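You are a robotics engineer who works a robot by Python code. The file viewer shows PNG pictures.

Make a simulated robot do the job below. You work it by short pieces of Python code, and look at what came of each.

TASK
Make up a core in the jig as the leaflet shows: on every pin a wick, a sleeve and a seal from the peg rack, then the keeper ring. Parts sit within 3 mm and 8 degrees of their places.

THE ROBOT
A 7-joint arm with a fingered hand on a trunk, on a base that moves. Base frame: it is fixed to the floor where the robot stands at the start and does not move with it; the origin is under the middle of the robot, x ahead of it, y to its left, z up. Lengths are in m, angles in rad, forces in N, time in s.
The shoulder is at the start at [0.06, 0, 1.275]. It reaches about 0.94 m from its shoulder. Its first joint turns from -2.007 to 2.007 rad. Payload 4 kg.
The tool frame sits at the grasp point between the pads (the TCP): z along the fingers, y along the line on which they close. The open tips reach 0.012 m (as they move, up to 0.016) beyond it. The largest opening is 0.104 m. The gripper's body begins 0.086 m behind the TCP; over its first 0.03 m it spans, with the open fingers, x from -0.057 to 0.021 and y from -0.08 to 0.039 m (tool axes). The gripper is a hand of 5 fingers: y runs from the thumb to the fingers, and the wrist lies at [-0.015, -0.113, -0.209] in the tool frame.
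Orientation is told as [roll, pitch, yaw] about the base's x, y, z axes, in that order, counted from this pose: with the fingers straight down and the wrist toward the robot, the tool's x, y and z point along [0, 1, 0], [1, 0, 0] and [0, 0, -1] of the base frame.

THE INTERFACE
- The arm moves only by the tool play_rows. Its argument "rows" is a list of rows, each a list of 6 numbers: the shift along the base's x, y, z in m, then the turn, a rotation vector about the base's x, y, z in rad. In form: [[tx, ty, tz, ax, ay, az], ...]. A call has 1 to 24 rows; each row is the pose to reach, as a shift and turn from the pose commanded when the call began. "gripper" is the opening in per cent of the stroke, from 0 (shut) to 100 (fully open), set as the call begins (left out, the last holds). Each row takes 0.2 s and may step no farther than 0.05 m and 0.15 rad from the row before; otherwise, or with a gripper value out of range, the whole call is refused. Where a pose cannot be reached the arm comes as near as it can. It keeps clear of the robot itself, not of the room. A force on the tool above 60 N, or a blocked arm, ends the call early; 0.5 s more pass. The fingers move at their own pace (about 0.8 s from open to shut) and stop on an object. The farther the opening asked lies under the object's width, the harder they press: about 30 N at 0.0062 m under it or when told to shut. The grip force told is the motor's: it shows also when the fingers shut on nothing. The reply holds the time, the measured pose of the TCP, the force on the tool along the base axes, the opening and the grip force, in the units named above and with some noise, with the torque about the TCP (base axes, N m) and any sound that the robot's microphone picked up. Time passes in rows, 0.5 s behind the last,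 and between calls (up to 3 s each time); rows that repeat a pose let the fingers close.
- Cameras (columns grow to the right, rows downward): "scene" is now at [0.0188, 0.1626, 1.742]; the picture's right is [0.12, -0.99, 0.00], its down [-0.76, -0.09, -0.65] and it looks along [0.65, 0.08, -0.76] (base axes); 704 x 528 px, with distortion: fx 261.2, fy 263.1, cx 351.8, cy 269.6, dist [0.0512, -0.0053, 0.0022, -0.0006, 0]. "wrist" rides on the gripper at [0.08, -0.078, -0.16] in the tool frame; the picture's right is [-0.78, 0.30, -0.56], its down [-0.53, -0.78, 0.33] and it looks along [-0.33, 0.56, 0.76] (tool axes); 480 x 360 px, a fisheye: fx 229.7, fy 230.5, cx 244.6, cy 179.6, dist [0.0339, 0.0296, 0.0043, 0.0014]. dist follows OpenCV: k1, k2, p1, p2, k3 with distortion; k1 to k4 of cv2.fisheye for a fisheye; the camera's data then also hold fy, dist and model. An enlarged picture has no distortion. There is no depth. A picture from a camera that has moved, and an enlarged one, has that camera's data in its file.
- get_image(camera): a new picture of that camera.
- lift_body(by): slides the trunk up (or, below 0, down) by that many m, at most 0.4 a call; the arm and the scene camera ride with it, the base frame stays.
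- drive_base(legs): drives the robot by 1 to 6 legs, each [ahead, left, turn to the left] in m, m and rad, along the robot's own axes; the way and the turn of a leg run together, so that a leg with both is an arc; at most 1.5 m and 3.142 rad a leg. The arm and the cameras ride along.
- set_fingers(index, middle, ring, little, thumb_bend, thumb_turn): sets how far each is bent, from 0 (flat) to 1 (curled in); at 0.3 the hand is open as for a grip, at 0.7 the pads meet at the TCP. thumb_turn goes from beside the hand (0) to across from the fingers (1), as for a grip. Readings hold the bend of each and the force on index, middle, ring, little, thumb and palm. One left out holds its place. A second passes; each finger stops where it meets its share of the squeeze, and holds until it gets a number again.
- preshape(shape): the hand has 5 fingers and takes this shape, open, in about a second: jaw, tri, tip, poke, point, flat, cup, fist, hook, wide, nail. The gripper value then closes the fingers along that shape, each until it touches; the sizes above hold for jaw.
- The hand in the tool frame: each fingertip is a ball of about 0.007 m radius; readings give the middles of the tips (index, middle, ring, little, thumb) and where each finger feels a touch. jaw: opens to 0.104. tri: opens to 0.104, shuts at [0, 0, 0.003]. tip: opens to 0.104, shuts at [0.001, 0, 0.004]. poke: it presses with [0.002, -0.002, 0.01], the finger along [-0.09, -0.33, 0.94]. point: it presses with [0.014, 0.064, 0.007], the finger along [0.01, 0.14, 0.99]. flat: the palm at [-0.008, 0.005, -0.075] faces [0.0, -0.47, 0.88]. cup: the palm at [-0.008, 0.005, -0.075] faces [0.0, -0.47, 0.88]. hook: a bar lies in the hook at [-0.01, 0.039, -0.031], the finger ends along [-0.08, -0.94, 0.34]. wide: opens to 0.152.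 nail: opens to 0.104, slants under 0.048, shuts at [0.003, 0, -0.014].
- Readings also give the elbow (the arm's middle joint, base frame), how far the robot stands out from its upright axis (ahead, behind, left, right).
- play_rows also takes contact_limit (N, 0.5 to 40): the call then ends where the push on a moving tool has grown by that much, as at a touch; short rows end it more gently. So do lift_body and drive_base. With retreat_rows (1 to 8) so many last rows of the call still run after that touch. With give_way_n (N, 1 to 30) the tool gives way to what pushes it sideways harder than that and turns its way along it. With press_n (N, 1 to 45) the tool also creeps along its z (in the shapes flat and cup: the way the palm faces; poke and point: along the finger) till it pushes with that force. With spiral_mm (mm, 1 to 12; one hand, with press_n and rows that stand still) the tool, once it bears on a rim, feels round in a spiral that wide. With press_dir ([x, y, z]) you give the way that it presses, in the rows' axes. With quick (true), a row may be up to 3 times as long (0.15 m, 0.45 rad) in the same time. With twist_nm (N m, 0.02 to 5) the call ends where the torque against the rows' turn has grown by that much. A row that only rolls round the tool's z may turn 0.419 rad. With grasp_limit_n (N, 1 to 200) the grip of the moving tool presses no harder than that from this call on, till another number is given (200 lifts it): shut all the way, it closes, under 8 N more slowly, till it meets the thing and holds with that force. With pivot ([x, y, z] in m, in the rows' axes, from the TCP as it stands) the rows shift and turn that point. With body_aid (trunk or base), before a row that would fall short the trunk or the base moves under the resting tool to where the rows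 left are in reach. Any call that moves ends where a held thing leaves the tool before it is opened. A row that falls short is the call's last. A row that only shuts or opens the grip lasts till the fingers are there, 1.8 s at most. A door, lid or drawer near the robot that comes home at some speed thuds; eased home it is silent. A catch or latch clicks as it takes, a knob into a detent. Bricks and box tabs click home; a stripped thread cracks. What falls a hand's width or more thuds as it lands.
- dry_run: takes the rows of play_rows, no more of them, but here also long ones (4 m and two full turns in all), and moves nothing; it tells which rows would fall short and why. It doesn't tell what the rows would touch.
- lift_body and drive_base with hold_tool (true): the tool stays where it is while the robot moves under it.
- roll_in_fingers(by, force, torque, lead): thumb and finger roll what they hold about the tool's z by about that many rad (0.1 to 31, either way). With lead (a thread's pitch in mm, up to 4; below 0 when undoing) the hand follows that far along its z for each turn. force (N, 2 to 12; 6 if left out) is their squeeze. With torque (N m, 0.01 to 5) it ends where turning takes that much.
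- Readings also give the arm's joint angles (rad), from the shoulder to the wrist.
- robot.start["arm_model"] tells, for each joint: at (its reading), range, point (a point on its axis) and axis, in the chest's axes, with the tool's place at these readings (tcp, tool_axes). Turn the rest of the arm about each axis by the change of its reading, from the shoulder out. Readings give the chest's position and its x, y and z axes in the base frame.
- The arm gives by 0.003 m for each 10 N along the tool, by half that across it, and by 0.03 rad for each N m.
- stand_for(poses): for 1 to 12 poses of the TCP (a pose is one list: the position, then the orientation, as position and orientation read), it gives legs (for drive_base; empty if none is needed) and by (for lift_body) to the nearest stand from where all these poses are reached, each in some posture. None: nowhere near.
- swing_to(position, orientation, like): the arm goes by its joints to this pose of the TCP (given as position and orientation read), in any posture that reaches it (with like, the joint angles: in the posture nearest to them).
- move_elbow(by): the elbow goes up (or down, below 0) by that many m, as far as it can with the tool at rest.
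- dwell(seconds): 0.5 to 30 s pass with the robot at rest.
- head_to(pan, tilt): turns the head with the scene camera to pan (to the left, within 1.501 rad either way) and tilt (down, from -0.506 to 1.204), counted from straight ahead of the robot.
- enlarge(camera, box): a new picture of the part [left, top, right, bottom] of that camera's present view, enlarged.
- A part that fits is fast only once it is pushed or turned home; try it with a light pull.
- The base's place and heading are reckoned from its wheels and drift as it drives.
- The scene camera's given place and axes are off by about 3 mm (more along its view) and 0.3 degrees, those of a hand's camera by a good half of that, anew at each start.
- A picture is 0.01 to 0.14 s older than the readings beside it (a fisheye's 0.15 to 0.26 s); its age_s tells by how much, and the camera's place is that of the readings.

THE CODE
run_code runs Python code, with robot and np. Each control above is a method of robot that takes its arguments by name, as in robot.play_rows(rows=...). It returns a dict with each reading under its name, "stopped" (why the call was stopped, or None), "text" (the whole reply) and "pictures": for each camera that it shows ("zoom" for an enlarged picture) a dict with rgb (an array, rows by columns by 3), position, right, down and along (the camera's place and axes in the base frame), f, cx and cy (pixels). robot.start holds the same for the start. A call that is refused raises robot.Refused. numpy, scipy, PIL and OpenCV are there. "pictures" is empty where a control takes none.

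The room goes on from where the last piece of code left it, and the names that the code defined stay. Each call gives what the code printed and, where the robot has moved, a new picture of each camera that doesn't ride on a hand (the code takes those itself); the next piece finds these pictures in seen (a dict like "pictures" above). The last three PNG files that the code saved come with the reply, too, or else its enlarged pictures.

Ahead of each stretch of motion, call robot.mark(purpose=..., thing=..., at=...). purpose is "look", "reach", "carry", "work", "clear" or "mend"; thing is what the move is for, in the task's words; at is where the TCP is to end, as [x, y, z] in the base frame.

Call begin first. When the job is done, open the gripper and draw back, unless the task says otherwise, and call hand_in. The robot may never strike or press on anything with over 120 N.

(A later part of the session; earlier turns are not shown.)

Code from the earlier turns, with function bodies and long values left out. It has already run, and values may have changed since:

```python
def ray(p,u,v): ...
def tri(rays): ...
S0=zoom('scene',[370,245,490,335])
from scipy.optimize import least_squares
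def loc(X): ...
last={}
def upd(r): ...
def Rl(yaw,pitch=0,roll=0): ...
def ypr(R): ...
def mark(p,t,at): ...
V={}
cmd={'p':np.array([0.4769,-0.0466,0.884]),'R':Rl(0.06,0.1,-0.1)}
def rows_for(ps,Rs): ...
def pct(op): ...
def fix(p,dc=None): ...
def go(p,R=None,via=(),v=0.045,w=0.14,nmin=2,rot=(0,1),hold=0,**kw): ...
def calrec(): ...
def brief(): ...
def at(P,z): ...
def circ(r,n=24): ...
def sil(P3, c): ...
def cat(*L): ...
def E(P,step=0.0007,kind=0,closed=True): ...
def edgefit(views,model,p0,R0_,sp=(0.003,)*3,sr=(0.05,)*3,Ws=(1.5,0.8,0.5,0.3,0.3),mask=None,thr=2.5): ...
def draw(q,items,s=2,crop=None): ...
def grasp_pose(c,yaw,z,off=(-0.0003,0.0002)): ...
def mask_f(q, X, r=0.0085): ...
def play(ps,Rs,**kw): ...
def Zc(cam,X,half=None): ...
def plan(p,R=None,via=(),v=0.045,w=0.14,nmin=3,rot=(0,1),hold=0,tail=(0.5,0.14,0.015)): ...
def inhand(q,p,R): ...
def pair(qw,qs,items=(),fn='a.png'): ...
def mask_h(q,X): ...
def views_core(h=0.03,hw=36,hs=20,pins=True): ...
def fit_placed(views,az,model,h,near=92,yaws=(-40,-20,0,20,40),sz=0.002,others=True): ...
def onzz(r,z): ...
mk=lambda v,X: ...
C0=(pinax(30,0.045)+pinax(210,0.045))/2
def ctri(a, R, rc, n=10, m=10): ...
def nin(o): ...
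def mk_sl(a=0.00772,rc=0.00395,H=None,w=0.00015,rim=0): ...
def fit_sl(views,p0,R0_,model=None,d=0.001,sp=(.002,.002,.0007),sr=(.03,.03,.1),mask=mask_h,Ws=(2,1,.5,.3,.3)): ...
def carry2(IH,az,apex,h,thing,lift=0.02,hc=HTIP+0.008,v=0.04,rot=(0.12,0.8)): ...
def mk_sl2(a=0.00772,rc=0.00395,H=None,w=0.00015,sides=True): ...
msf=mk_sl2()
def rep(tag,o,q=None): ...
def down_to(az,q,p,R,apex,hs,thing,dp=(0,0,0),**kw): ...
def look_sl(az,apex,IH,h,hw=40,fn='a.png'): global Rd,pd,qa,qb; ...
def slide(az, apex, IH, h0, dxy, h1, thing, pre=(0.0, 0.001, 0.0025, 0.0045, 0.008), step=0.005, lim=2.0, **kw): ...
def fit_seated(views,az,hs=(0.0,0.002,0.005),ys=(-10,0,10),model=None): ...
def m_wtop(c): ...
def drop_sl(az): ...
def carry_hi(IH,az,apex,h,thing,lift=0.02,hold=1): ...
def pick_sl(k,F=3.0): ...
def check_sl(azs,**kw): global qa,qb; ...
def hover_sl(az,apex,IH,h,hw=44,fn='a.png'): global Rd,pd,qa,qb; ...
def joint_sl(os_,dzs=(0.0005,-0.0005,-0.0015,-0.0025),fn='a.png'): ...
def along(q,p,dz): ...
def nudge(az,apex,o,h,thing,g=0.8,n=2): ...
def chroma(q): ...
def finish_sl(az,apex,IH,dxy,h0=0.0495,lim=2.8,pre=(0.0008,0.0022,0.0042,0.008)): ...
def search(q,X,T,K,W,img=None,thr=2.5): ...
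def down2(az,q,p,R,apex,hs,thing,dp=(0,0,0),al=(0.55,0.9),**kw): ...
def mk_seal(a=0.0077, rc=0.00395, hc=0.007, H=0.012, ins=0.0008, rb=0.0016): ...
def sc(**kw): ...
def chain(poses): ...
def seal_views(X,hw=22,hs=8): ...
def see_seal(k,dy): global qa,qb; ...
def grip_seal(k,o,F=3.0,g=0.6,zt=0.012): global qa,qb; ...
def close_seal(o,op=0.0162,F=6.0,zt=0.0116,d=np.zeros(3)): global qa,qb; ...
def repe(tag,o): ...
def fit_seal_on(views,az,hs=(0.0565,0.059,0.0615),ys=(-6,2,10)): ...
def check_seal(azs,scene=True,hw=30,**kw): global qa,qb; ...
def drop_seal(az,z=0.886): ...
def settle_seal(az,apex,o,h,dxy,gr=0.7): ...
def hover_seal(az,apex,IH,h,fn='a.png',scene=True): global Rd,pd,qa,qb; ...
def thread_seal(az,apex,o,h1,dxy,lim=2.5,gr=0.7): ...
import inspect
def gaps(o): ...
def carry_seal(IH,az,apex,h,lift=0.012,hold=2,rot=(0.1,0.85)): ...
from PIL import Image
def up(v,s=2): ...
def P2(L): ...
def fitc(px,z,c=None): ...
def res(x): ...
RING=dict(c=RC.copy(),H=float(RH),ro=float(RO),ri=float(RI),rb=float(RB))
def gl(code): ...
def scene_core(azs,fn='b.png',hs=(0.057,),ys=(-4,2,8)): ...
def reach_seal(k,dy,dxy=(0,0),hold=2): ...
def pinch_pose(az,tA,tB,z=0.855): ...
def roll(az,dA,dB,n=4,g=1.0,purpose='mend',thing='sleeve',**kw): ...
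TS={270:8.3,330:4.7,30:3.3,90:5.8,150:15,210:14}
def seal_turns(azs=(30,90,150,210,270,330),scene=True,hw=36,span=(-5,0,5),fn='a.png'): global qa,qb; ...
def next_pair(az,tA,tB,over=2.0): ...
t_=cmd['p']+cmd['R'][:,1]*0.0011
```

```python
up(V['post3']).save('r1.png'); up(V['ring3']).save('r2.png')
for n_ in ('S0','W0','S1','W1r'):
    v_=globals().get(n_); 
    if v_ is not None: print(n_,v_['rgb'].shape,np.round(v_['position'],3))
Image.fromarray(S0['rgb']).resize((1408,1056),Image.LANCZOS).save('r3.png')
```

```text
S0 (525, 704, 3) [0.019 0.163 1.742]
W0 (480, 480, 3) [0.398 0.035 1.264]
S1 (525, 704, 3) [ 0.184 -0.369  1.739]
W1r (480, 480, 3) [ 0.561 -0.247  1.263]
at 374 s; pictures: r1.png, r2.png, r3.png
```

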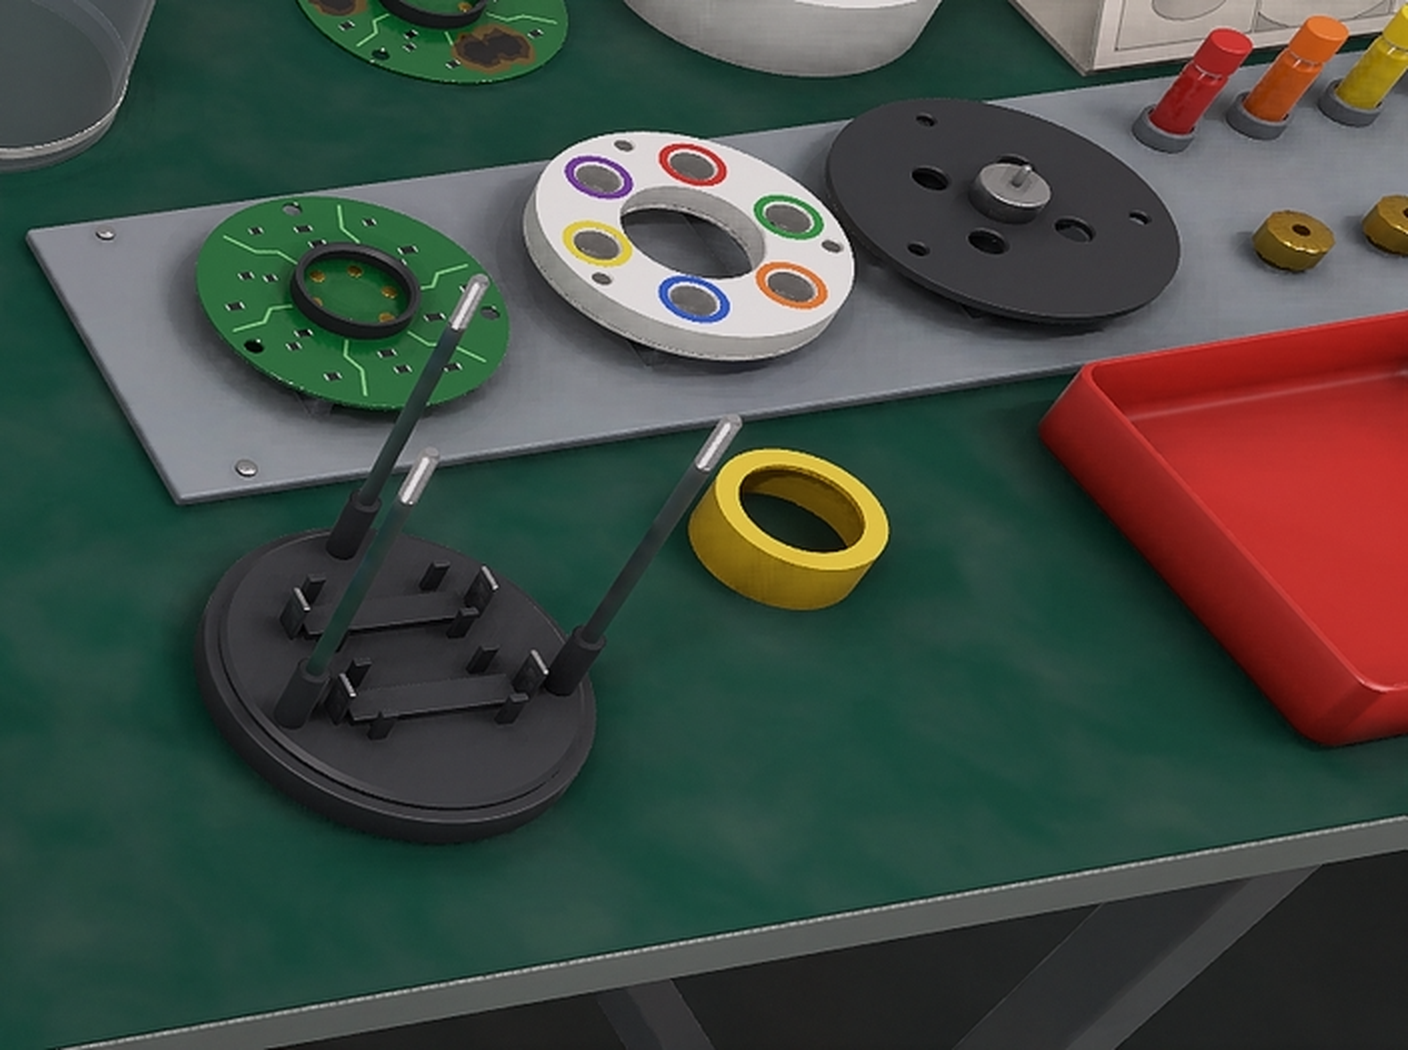

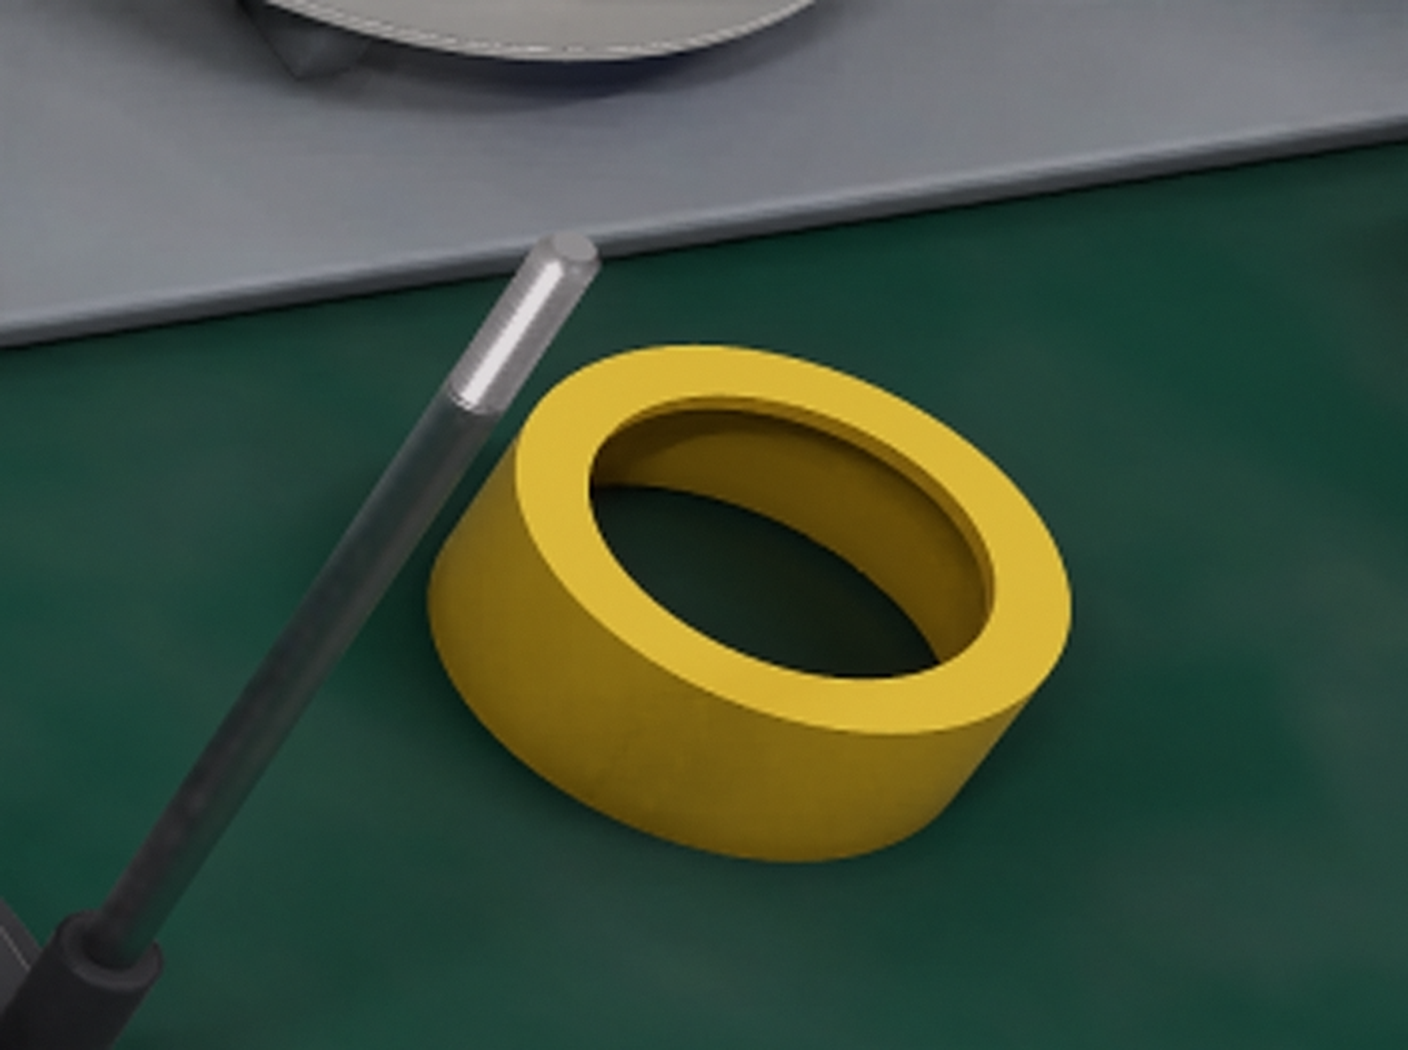

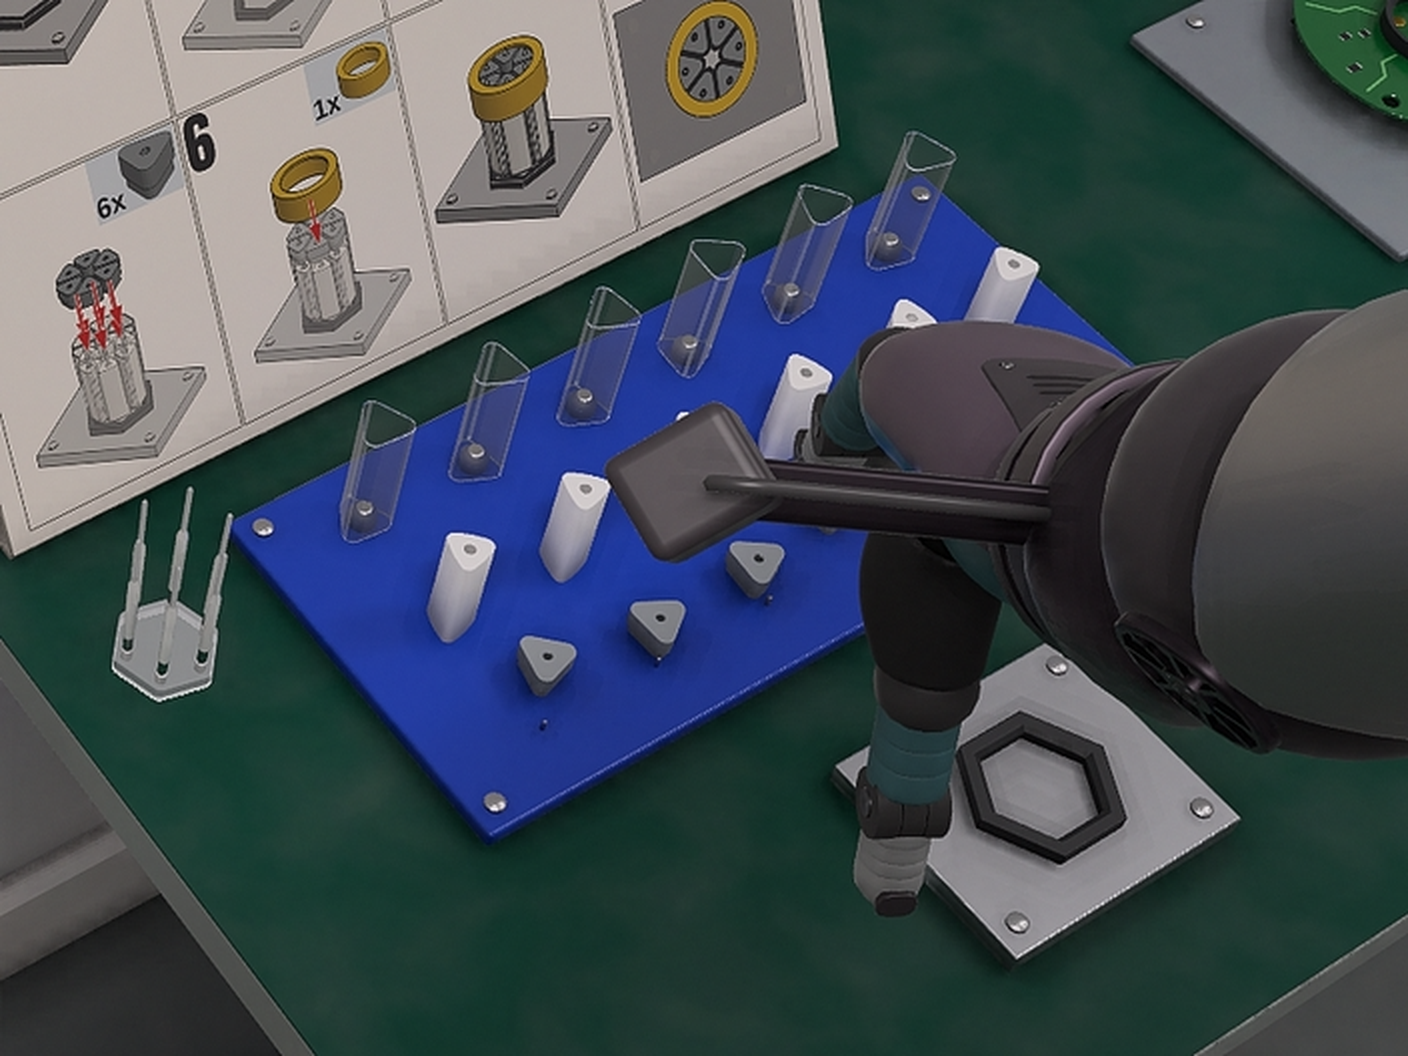

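```python
qq=fix(V['post3']); POSTS=[]
for ft,tp in (((345,548),(479,281)),((291,717),(431,455)),((562,685),(732,421))):
    F_=onzz(ray(qq,*P2([ft])[0]),0.796); zz=least_squares(lambda z:(onzz(ray(qq,*P2([tp])[0]),z[0])-F_)[:2],[0.88]); print(np.round(F_,4),round(zz.x[0],4),np.round(zz.fun*1000,1)); POSTS.append(np.r_[F_[:2],zz.x[0]])
for nm,px,z_ in (('tray corner',(1040,428),0.783),('tray front',(1325,743),0.783),('plate edge',(800,415),0.783),('white disc front',(730,362),0.805),('edge',(700,935),0.783)):
    print(nm,np.round(onzz(ray(qq,*P2([px])[0]),z_),3))
print(RING)
c_=RING['c']; y0=ypr(cmd['R'])[0]
for y_ in (-90,-60,-45,-30,-15,0,15,32,60):
    print(y_,chain([(np.r_[C0[:2],0.93],y0),(np.r_[0.55,-0.25,0.96],(y0+y_)/2),(np.r_[c_,0.94],y_),(np.r_[c_,0.80],y_)])[:140])
```

```text
[ 0.5811 -0.3604  0.796 ] 0.9264 [1.  1.1]
[ 0.5105 -0.3103  0.796 ] 0.9272 [0.2 0.2]
[ 0.5105 -0.4091  0.796 ] 0.9271 [0.8 0.7]
tray corner [ 0.612 -0.658  0.783]
tray front [ 0.458 -0.67   0.783]
plate edge [ 0.631 -0.571  0.783]
white disc front [ 0.642 -0.537  0.805]
edge [ 0.414 -0.416  0.783]
{'c': array([ 0.569 , -0.5263]), 'H': 0.021705054175055645, 'ro': 0.02933149847514937, 'ri': 0.02158796567586998, 'rb': 0.027290853355911113}
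-90 would fall short: row 6, 7, 8 (row 6: joint 7 at its end (1 is at the shoulder); short by 0.01 m and 0.035 rad; another posture of the arm r
-60 every row is in reach
-45 every row is in reach
-30 every row is in reach
-15 every row is in reach
0 every row is in reach
15 every row is in reach
32 would fall short: row 3, 4 (row 3: joint 4 at its end (1 is at the shoulder); short by 0.041 m and 0.0 rad; no clear posture reaches the las
60 would fall short: row 3, 4 (row 3: joint 4 at its end (1 is at the shoulder); short by 0.098 m and 0.087 rad; no clear posture reaches the l
at 374 s; pictures: scene
```

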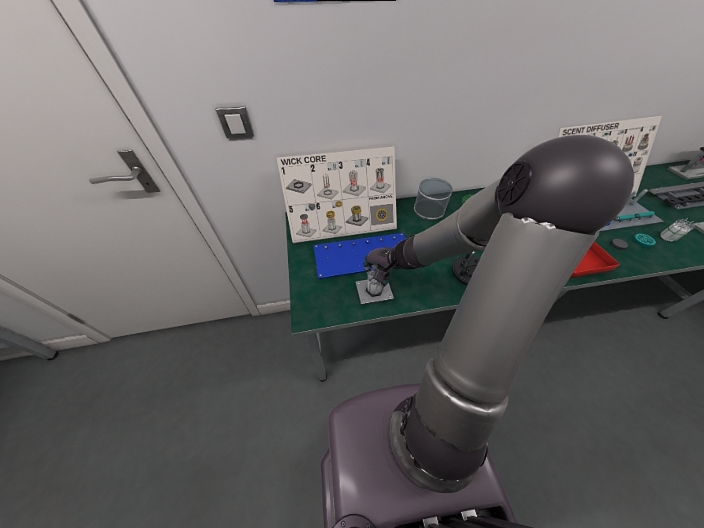

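```python
p0=cmd['p'].copy(); t_=np.r_[0.500,-0.012,0.925]; mark('clear','sleeve',t_)
ps,Rs=plan(t_,Rl(28),via=[p0+[0,0,0.035]],v=0.025,rot=(0.5,1),hold=0)
play([p0,p0]+ps,[cmd['R']]*2+Rs,gripper=pct(0.075))
mark('reach','keeper ring',np.r_[RING['c'],0.80])
upd(robot.preshape(shape='tri')); calrec(); brief()
seal_turns(scene=True,hw=30,span=(-5,0,5))
```

```text
t 376.2 tcp [ 0.4998 -0.0115  0.9246] [28.07  0.11 -0.06] err [-0.2  0.5 -0.4] F [-0.4  0.5  0. ] open 0.078 ff [0.1, 0.0, 0.0]
t 377.1 tcp [ 0.4998 -0.0115  0.9247] [28.07  0.11 -0.17] err [-0.2  0.5 -0.3] F [0.2 0.2 0. ] open 0.0947 ff [0.0, 0.0, 0.1]
30 turn -2.5 radial/tangential/z [-0.2  0.3  0.1] [(107, 186), (115, 173)] [np.float64(-2.6), np.float64(-2.5), np.float64(-2.5)]
90 turn -0.2 radial/tangential/z [0.1 0.4 0.3] [(152, 194), (121, 211)] [np.float64(-0.3), np.float64(-0.2), np.float64(-0.2)]
150 turn 0.8 radial/tangential/z [0.3 0.2 0.2] [(156, 192), (137, 198)] [np.float64(0.8), np.float64(0.8), np.float64(0.7)]
210 turn 2.4 radial/tangential/z [0.1 0.  0.1] [(129, 190), (121, 238)] [np.float64(2.4), np.float64(2.4), np.float64(2.4)]
270 turn 4.8 radial/tangential/z [ 0.2 -0.3  0.1] [(113, 190), (115, 176)] [np.float64(4.8), np.float64(4.9), np.float64(4.9)]
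330 turn 6.3 radial/tangential/z [ 0.6 -0.2 -0.1] [(140, 216), (97, 239)] [np.float64(6.3), np.float64(6.3), np.float64(6.3)]
core centre in tool [11.   0.1 74.7] index [0.0077, 0.0582, 0.0034] thumb [0.0001, -0.0585, 0.0017]
at 377 s; pictures: scene, a.png
```

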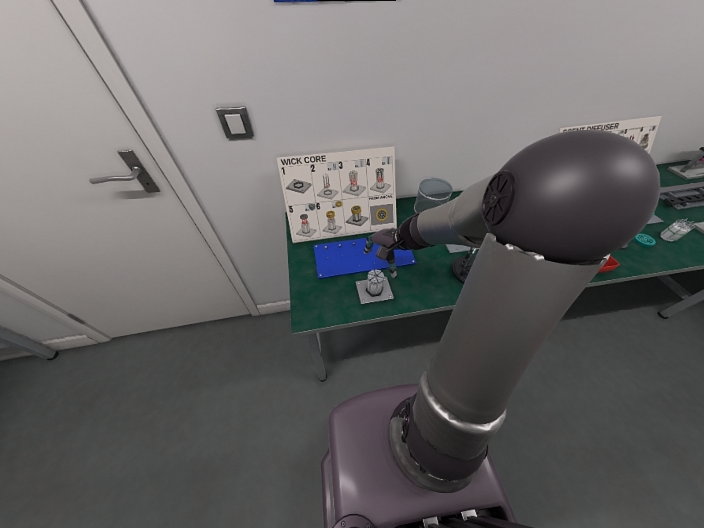

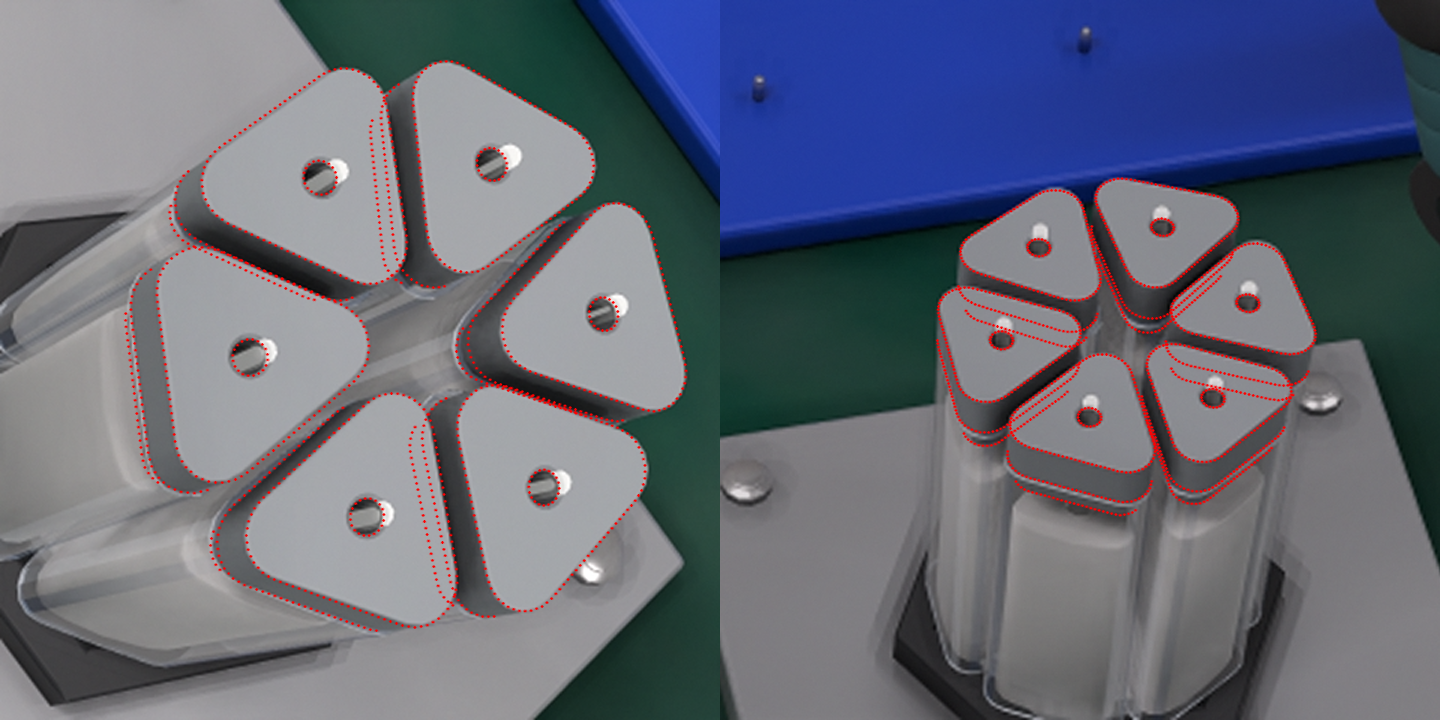

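```python
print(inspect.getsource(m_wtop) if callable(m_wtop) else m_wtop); 
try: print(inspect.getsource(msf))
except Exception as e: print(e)
qa,qb=views_core(h=0.034,hw=44,hs=13,pins=False); it=[]
for a_ in (90,150,210,270):
    try: it.append((msf,*fit_seated([qa,qb],a_,hs=(0.0016,),ys=(-5,0,5)))); it.append((m_wtop,*fit_placed([qa,qb],a_,m_wtop,0.0016,yaws=(-4,2,8),sz=0.0005)))
    except ValueError: print(a_,'hidden')
pair(qa,qb,it); pair(qa,qb,[],'b.png')
```

```text
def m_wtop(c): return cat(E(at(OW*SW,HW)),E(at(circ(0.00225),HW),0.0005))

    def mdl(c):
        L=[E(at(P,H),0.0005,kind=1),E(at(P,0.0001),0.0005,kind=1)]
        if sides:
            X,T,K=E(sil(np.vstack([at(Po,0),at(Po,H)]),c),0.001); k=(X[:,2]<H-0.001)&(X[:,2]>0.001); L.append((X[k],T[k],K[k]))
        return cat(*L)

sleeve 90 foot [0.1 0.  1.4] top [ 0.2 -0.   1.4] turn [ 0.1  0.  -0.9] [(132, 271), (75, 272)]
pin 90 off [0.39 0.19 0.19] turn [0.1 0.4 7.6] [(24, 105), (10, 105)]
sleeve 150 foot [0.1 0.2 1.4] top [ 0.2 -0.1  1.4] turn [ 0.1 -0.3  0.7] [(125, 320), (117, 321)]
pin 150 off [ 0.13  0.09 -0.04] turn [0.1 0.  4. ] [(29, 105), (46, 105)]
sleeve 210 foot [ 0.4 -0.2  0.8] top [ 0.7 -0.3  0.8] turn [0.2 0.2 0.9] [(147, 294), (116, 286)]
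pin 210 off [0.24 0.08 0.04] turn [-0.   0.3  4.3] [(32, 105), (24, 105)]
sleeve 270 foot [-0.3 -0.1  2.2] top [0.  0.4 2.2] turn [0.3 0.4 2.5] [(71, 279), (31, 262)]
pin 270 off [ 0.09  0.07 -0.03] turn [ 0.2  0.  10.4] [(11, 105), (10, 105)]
at 377 s; pictures: a.png, b.png
```

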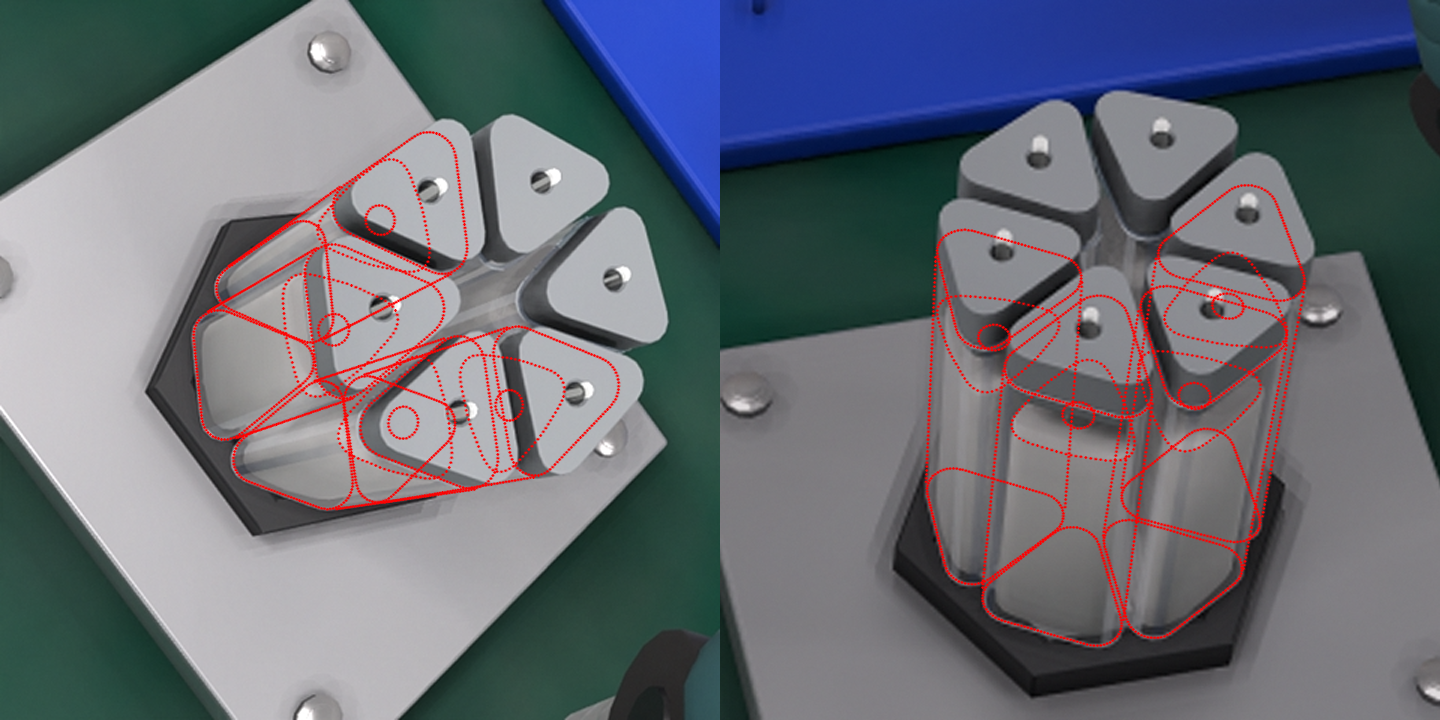

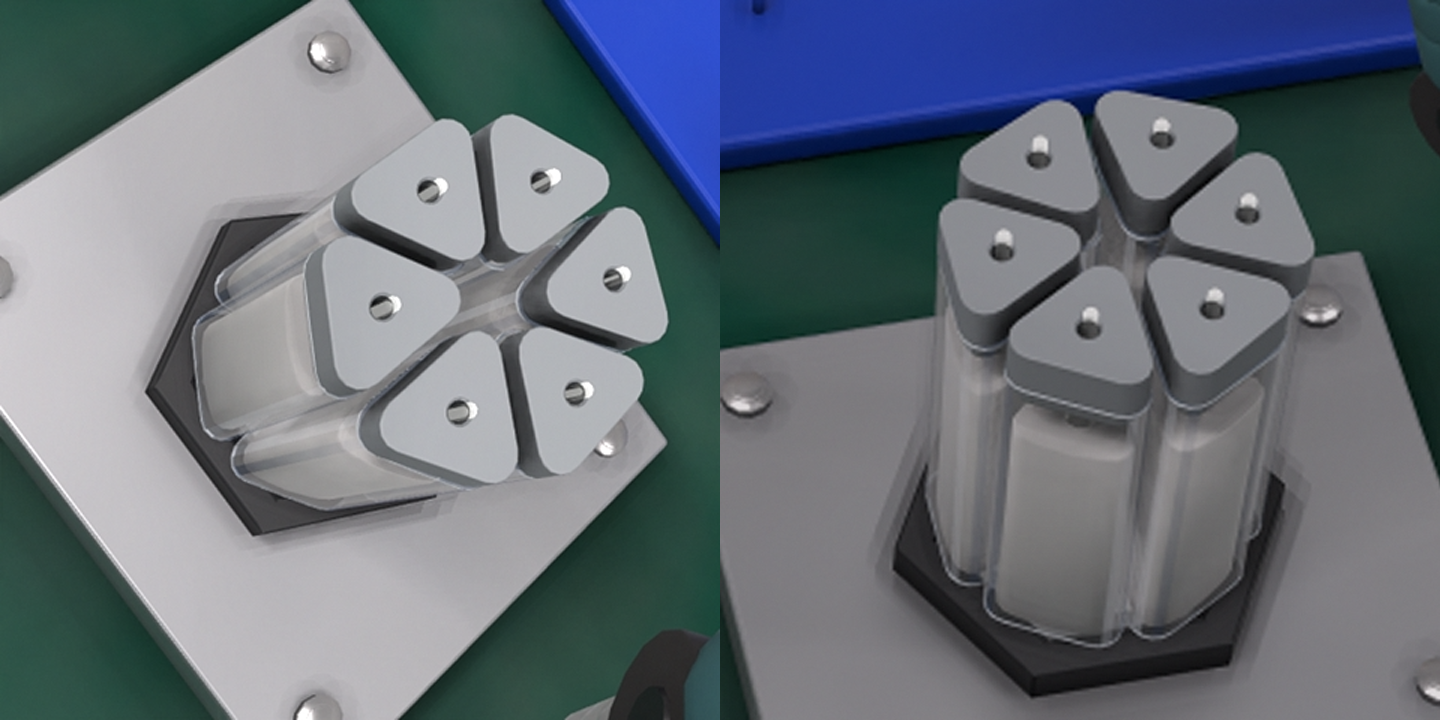

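```python
c_=RING['c']; YR=8; tR,RR_=grasp_pose(c_,YR,0.8035,(0.0,0.001))
via=[np.r_[0.512,-0.10,0.962],np.r_[0.53,-0.25,0.978],np.r_[0.555,-0.43,0.975],np.r_[tR[0]-0.002,tR[1]+0.02,0.94],np.r_[tR[:2],0.87],tR+[0,0,0.02]]
ps,Rs=plan(tR,RR_,via=via,v=0.049,rot=(0.0,0.5),hold=2); print(len(ps))
print(np.round(np.array(ps),3))
print(robot.dry_run(rows=rows_for(ps[:24],Rs[:24]))['text'][:300])
```

```text
22
[[ 0.503 -0.031  0.936]
 [ 0.507 -0.064  0.951]
 [ 0.512 -0.1    0.962]
 [ 0.517 -0.139  0.969]
 [ 0.522 -0.181  0.974]
 [ 0.527 -0.224  0.977]
 [ 0.532 -0.267  0.978]
 [ 0.538 -0.313  0.978]
 [ 0.545 -0.36   0.977]
 [ 0.551 -0.403  0.976]
 [ 0.557 -0.442  0.974]
 [ 0.562 -0.479  0.961]
 [ 0.566 -0.505  0.941]
 [ 0.567 -0.519  0.913]
 [ 0.568 -0.526  0.877]
 [ 0.568 -0.526  0.846]
 [ 0.568 -0.526  0.818]
 [ 0.568 -0.526  0.807]
 [ 0.568 -0.526  0.804]
 [ 0.568 -0.526  0.804]
 [ 0.568 -0.526  0.804]
 [ 0.568 -0.526  0.804]]
every row is in reach
fingertips at the last pose, as now bent (base frame): [[1.05, -0.575, 0.8], [1.062, -0.587, 0.799], [1.024, -0.643, 0.859], [1.03, -0.652, 0.865], [0.967, -0.659, 0.801]]
at 377 s; pictures: scene
```

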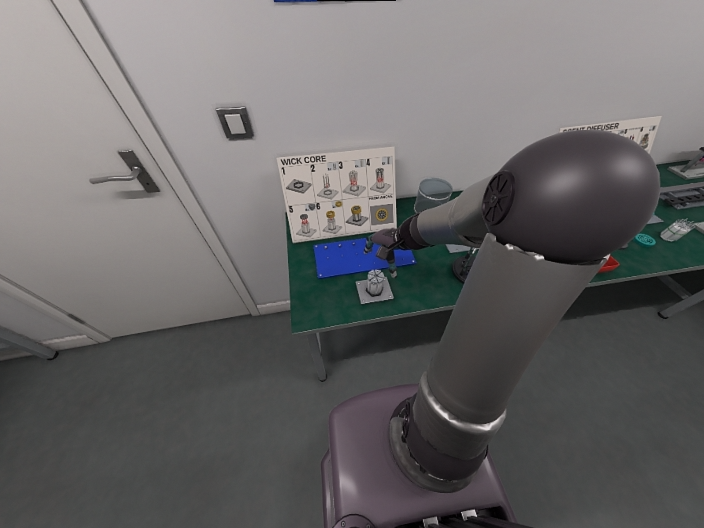

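```python
tH=np.r_[tR[:2],0.850]
ps,Rs=plan(tH,RR_,via=via[:4]+[np.r_[tR[:2],0.885]],v=0.049,rot=(0.0,0.5),hold=2)
mark('reach','keeper ring',tR); play(ps,Rs,gripper=pct(0.076))
print(last['joint angles'],np.round(loc(last['elbow']),3),[last['fingertips'][i] for i in (0,1,4)])
def mk_ring(H=RING['H'],ro=RING['ro'],ri=RING['ri']):
    Po=circ(ro,72); Pi=circ(ri,72)
    def mdl(c):
        L=[E(at(Po,H),0.0012),E(at(Pi,H),0.0012)]
        X,T,K=E(sil(np.vstack([at(Po,0),at(Po,H)]),c),0.0012); k=X[:,2]<H-0.001; L.append((X[k],T[k],K[k]))
        return cat(*L)
    return mdl
mr=mk_ring()
qa,qb=seal_views(np.r_[c_,0.795],hw=55,hs=20); V['ringW']=qa
o=edgefit([qa],mr,np.r_[c_,0.783],np.eye(3),sp=(.004,.004,.003),sr=(.003,.003,.001),Ws=(5,3,1.5,.8,.5,.3),mask=mask_h)
print(np.round(o[0],4),o[2]['in'],np.round(o[2]['sd'],2)); pair(qa,qb,[(mr,o[0],o[1])])
Image.fromarray(robot.get_image(camera='wrist')['pictures']['wrist']['rgb']).resize((1200,900),Image.LANCZOS).save('b.png')
```

```text
t 382.3 tcp [ 0.5685 -0.5237  0.8487] [7.73 0.34 0.06] err [ 0.5  2.7 -1.3] F [0.  0.1 0.2] open 0.0766 ff [0.1, 0.0, 0.0]
[0.923, 1.318, -0.122, 0.483, -2.379, -1.119, 1.805] [ 0.266 -0.27   1.14 ] [[0.0082, 0.0456, 0.0036], [-0.0087, 0.0446, 0.0039], [0.0007, -0.0465, 0.0023]]
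[ 0.5693 -0.5283  0.7825] [(344, 366)] [0.07 0.06 0.14 0.11 0.11 0.06]
at 382 s; pictures: scene, a.png, b.png
```

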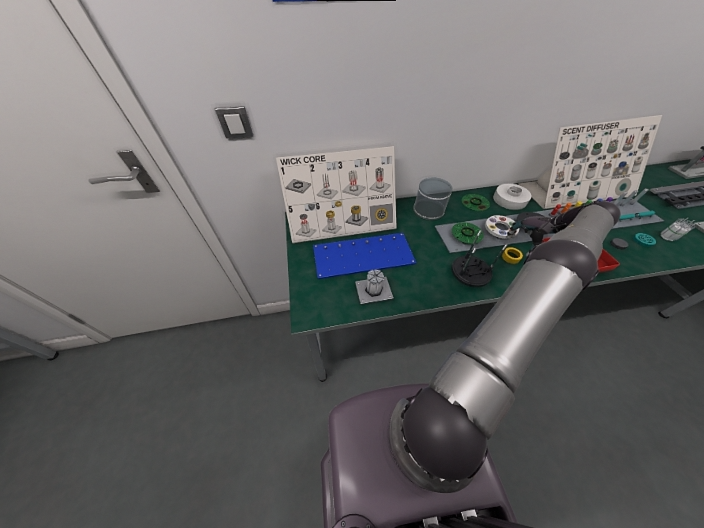

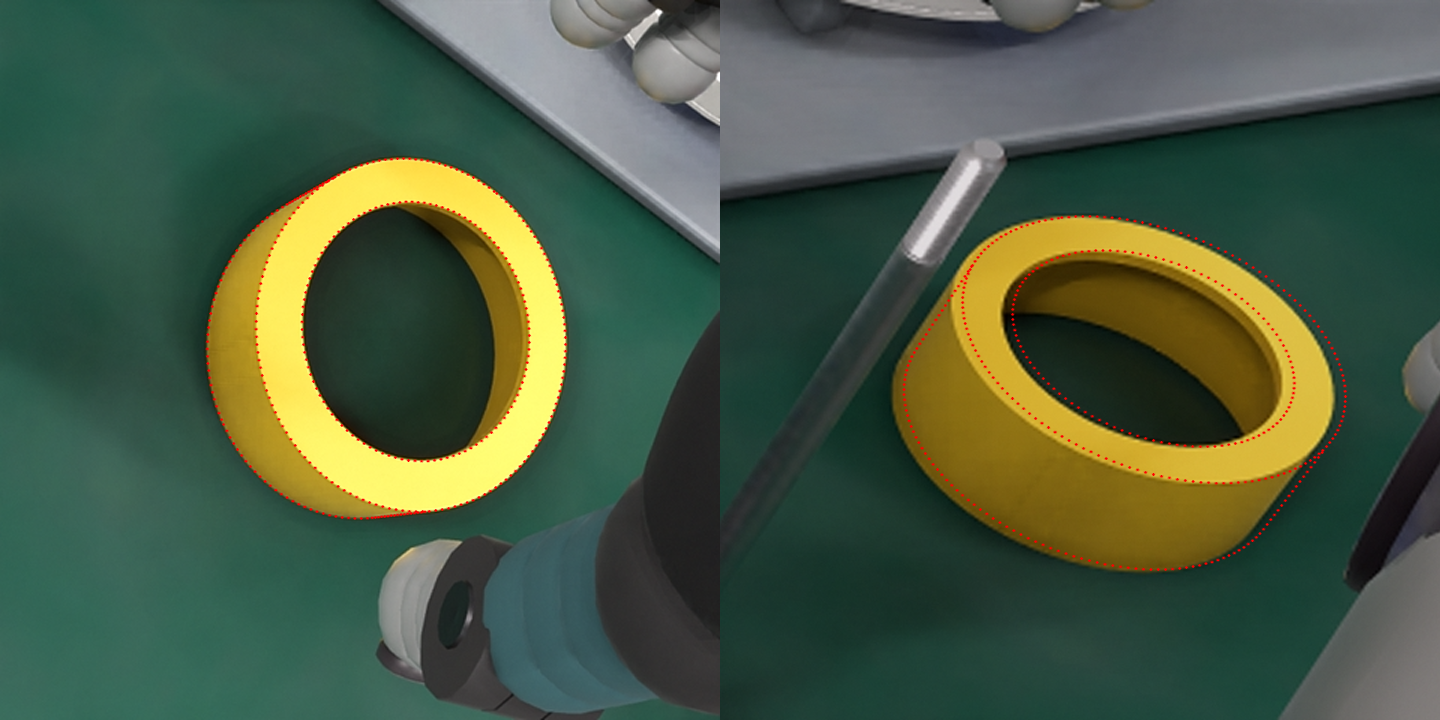

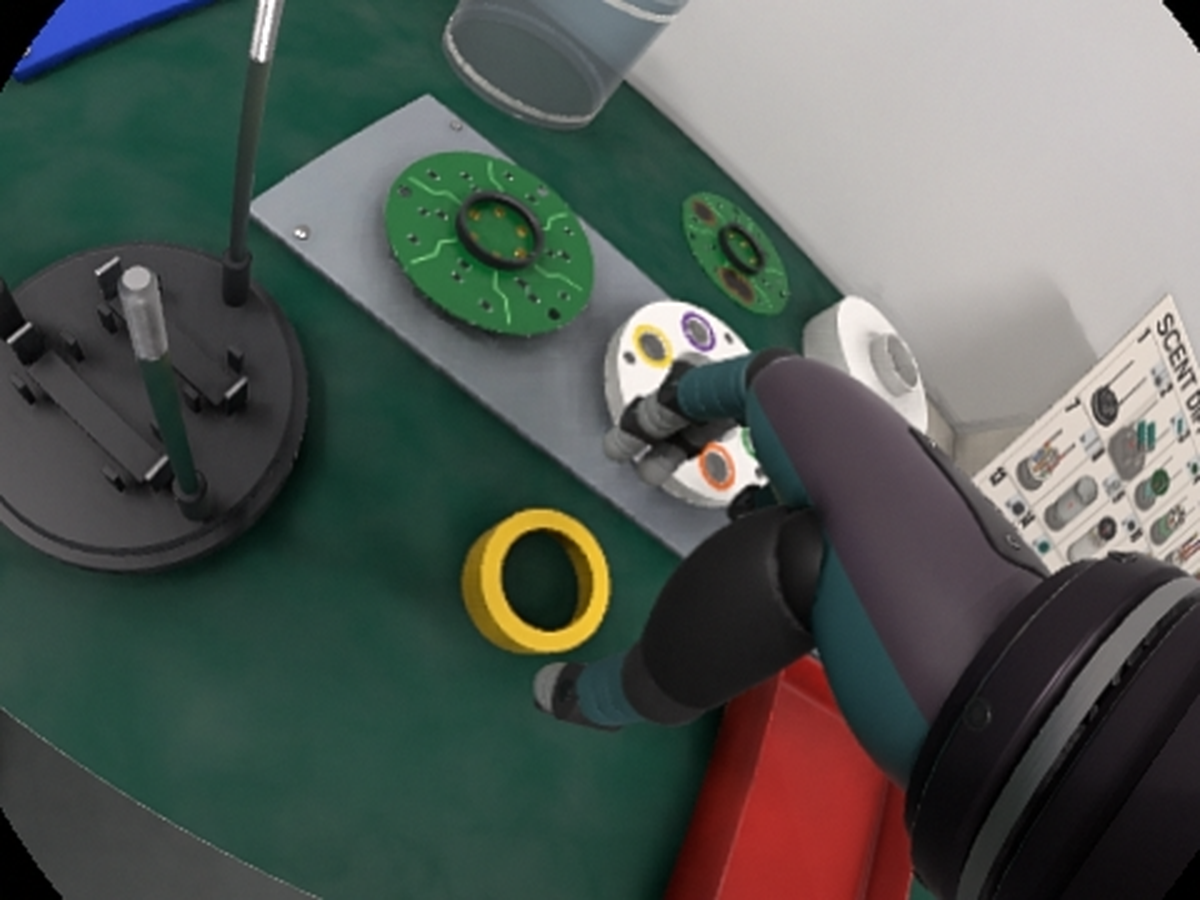

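```python
wf=robot.get_image(camera='wrist')['pictures']['wrist']
wq=fix(Zc('wrist',np.r_[0.68,-0.53,0.81],70)); up(wq).save('r1.png')
# inner bottom edge of the ring seen from the hand camera
qz=fix(Zc('wrist',np.r_[o[0][:2],0.795],36)); 
for rb_ in (0.026,0.027,0.028):
    pass
mb=lambda r_,z_:(lambda c: E(at(circ(r_,72),z_),0.002))
Image.fromarray(draw(qz,[(mb(0.0265,0),o[0],o[1]),(mb(0.028,0),o[0],o[1]),(mb(RING['ri'],RING['H']-0.002),o[0],o[1])],2.2)).save('r2.png')
```

```text
at 382 s; pictures: r1.png, r2.png
```

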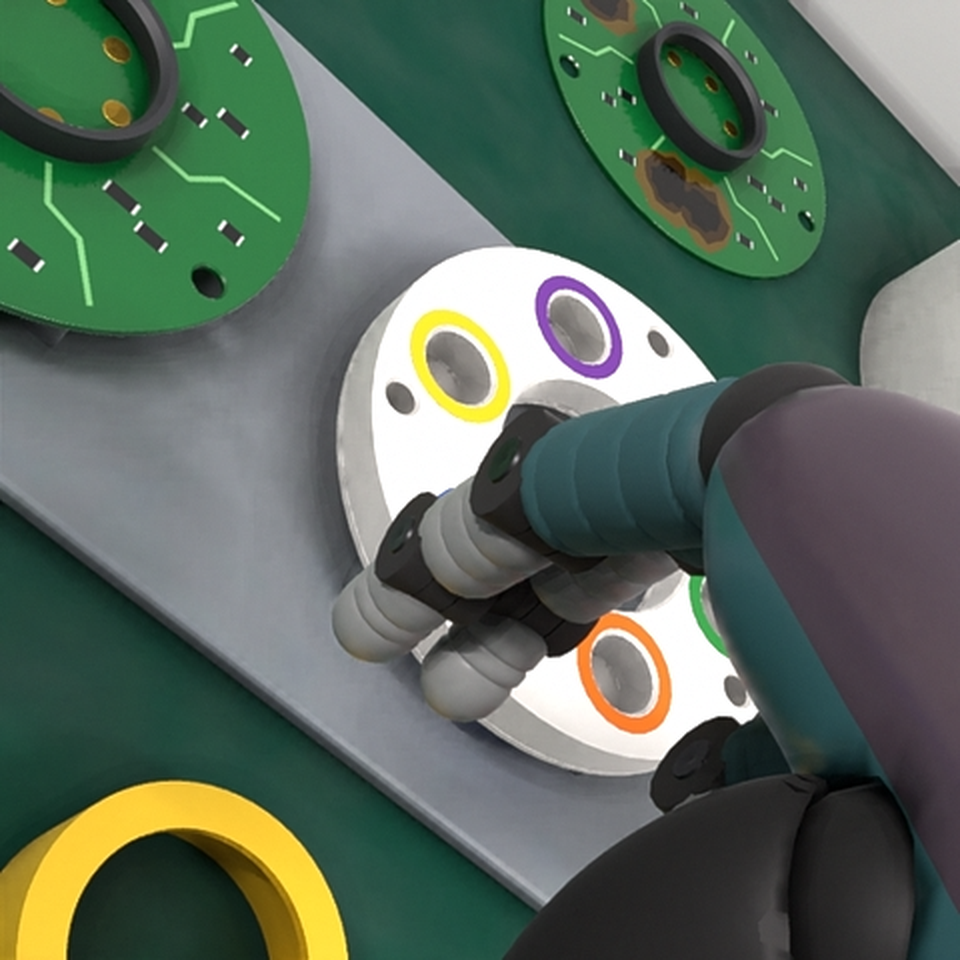

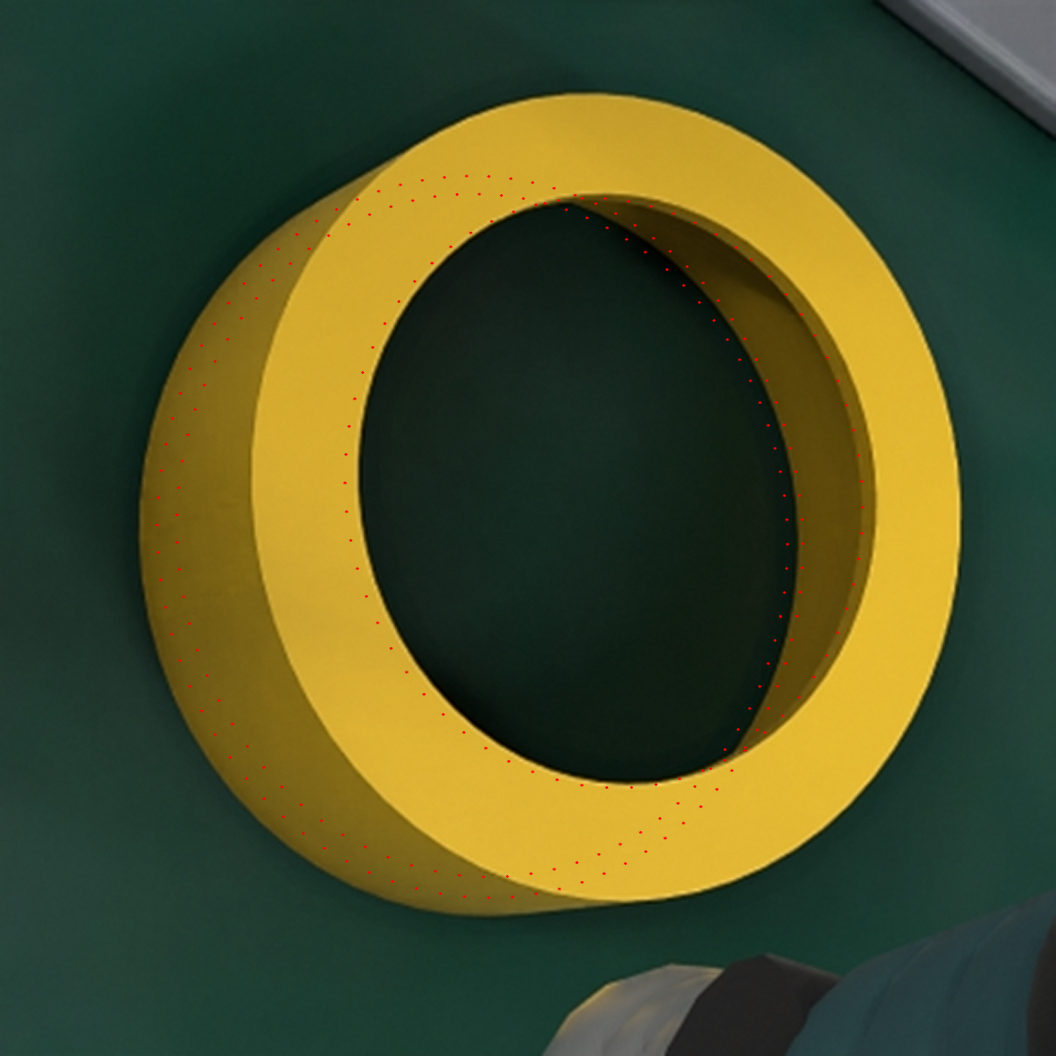

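```python
Xs=[]
for a_,b_ in (((598,245),(461,366)),((792,285),(624,673)),((598,177),(579,327))):
    X_,e_=tri([ray(qq,*P2([a_])[0]),ray(wq,*P2([b_])[0])]); Xs.append(X_); print(np.round(X_,4),np.round(e_,4))
zt_=np.mean(Xs,0)[2]
fr=np.array([onzz(ray(qq,*P2([u_])[0]),zt_) for u_ in ((590,300),(660,335),(730,346),(800,333))]); print(np.round(fr,3))
if fr[:,0].min()>0.634:
    tR,RR_=grasp_pose(o[0],YR,0.8015,(-0.0003,0.0003)); mark('reach','keeper ring',tR)
    go(tR,RR_,v=0.02,hold=2,gripper=pct(0.072))
    qa,qb=seal_views(o[0]+[0,0,0.012],hw=55,hs=20)
    o=edgefit([qa],mr,o[0],np.eye(3),sp=(.004,.004,.003),sr=(.003,.003,.001),Ws=(3,1.5,.8,.5,.3),mask=mask_f)
    print(np.round(inhand(qa,o[0],o[1])[0]*1000,1),o[2]['in'],[last['fingertips'][i] for i in (0,1,4)]); pair(qa,qb,[(mr,o[0],o[1])])
```

```text
[ 0.705  -0.5127  0.8115] [0.0005 0.0005]
[ 0.6741 -0.5774  0.81  ] [0.0001 0.0001]
[ 0.7427 -0.5317  0.8112] [0.0004 0.0004]
[[ 0.676 -0.495  0.811]
 [ 0.655 -0.513  0.811]
 [ 0.645 -0.536  0.811]
 [ 0.648 -0.566  0.811]]
t 384.0 tcp [ 0.5689 -0.5285  0.8024] [ 7.73  0.34 -0.06] err [-0.1 -0.4  0.9] F [-0.4 -0.2  0.2] open 0.0725 ff [0.0, 0.0, 0.1]
[ 0.8 -0.3 20.2] [(308, 365)] [[0.0076, 0.0442, 0.0046], [-0.0091, 0.0438, 0.0044], [-0.0002, -0.0436, 0.0037]]
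at 384 s; pictures: scene, a.png
```

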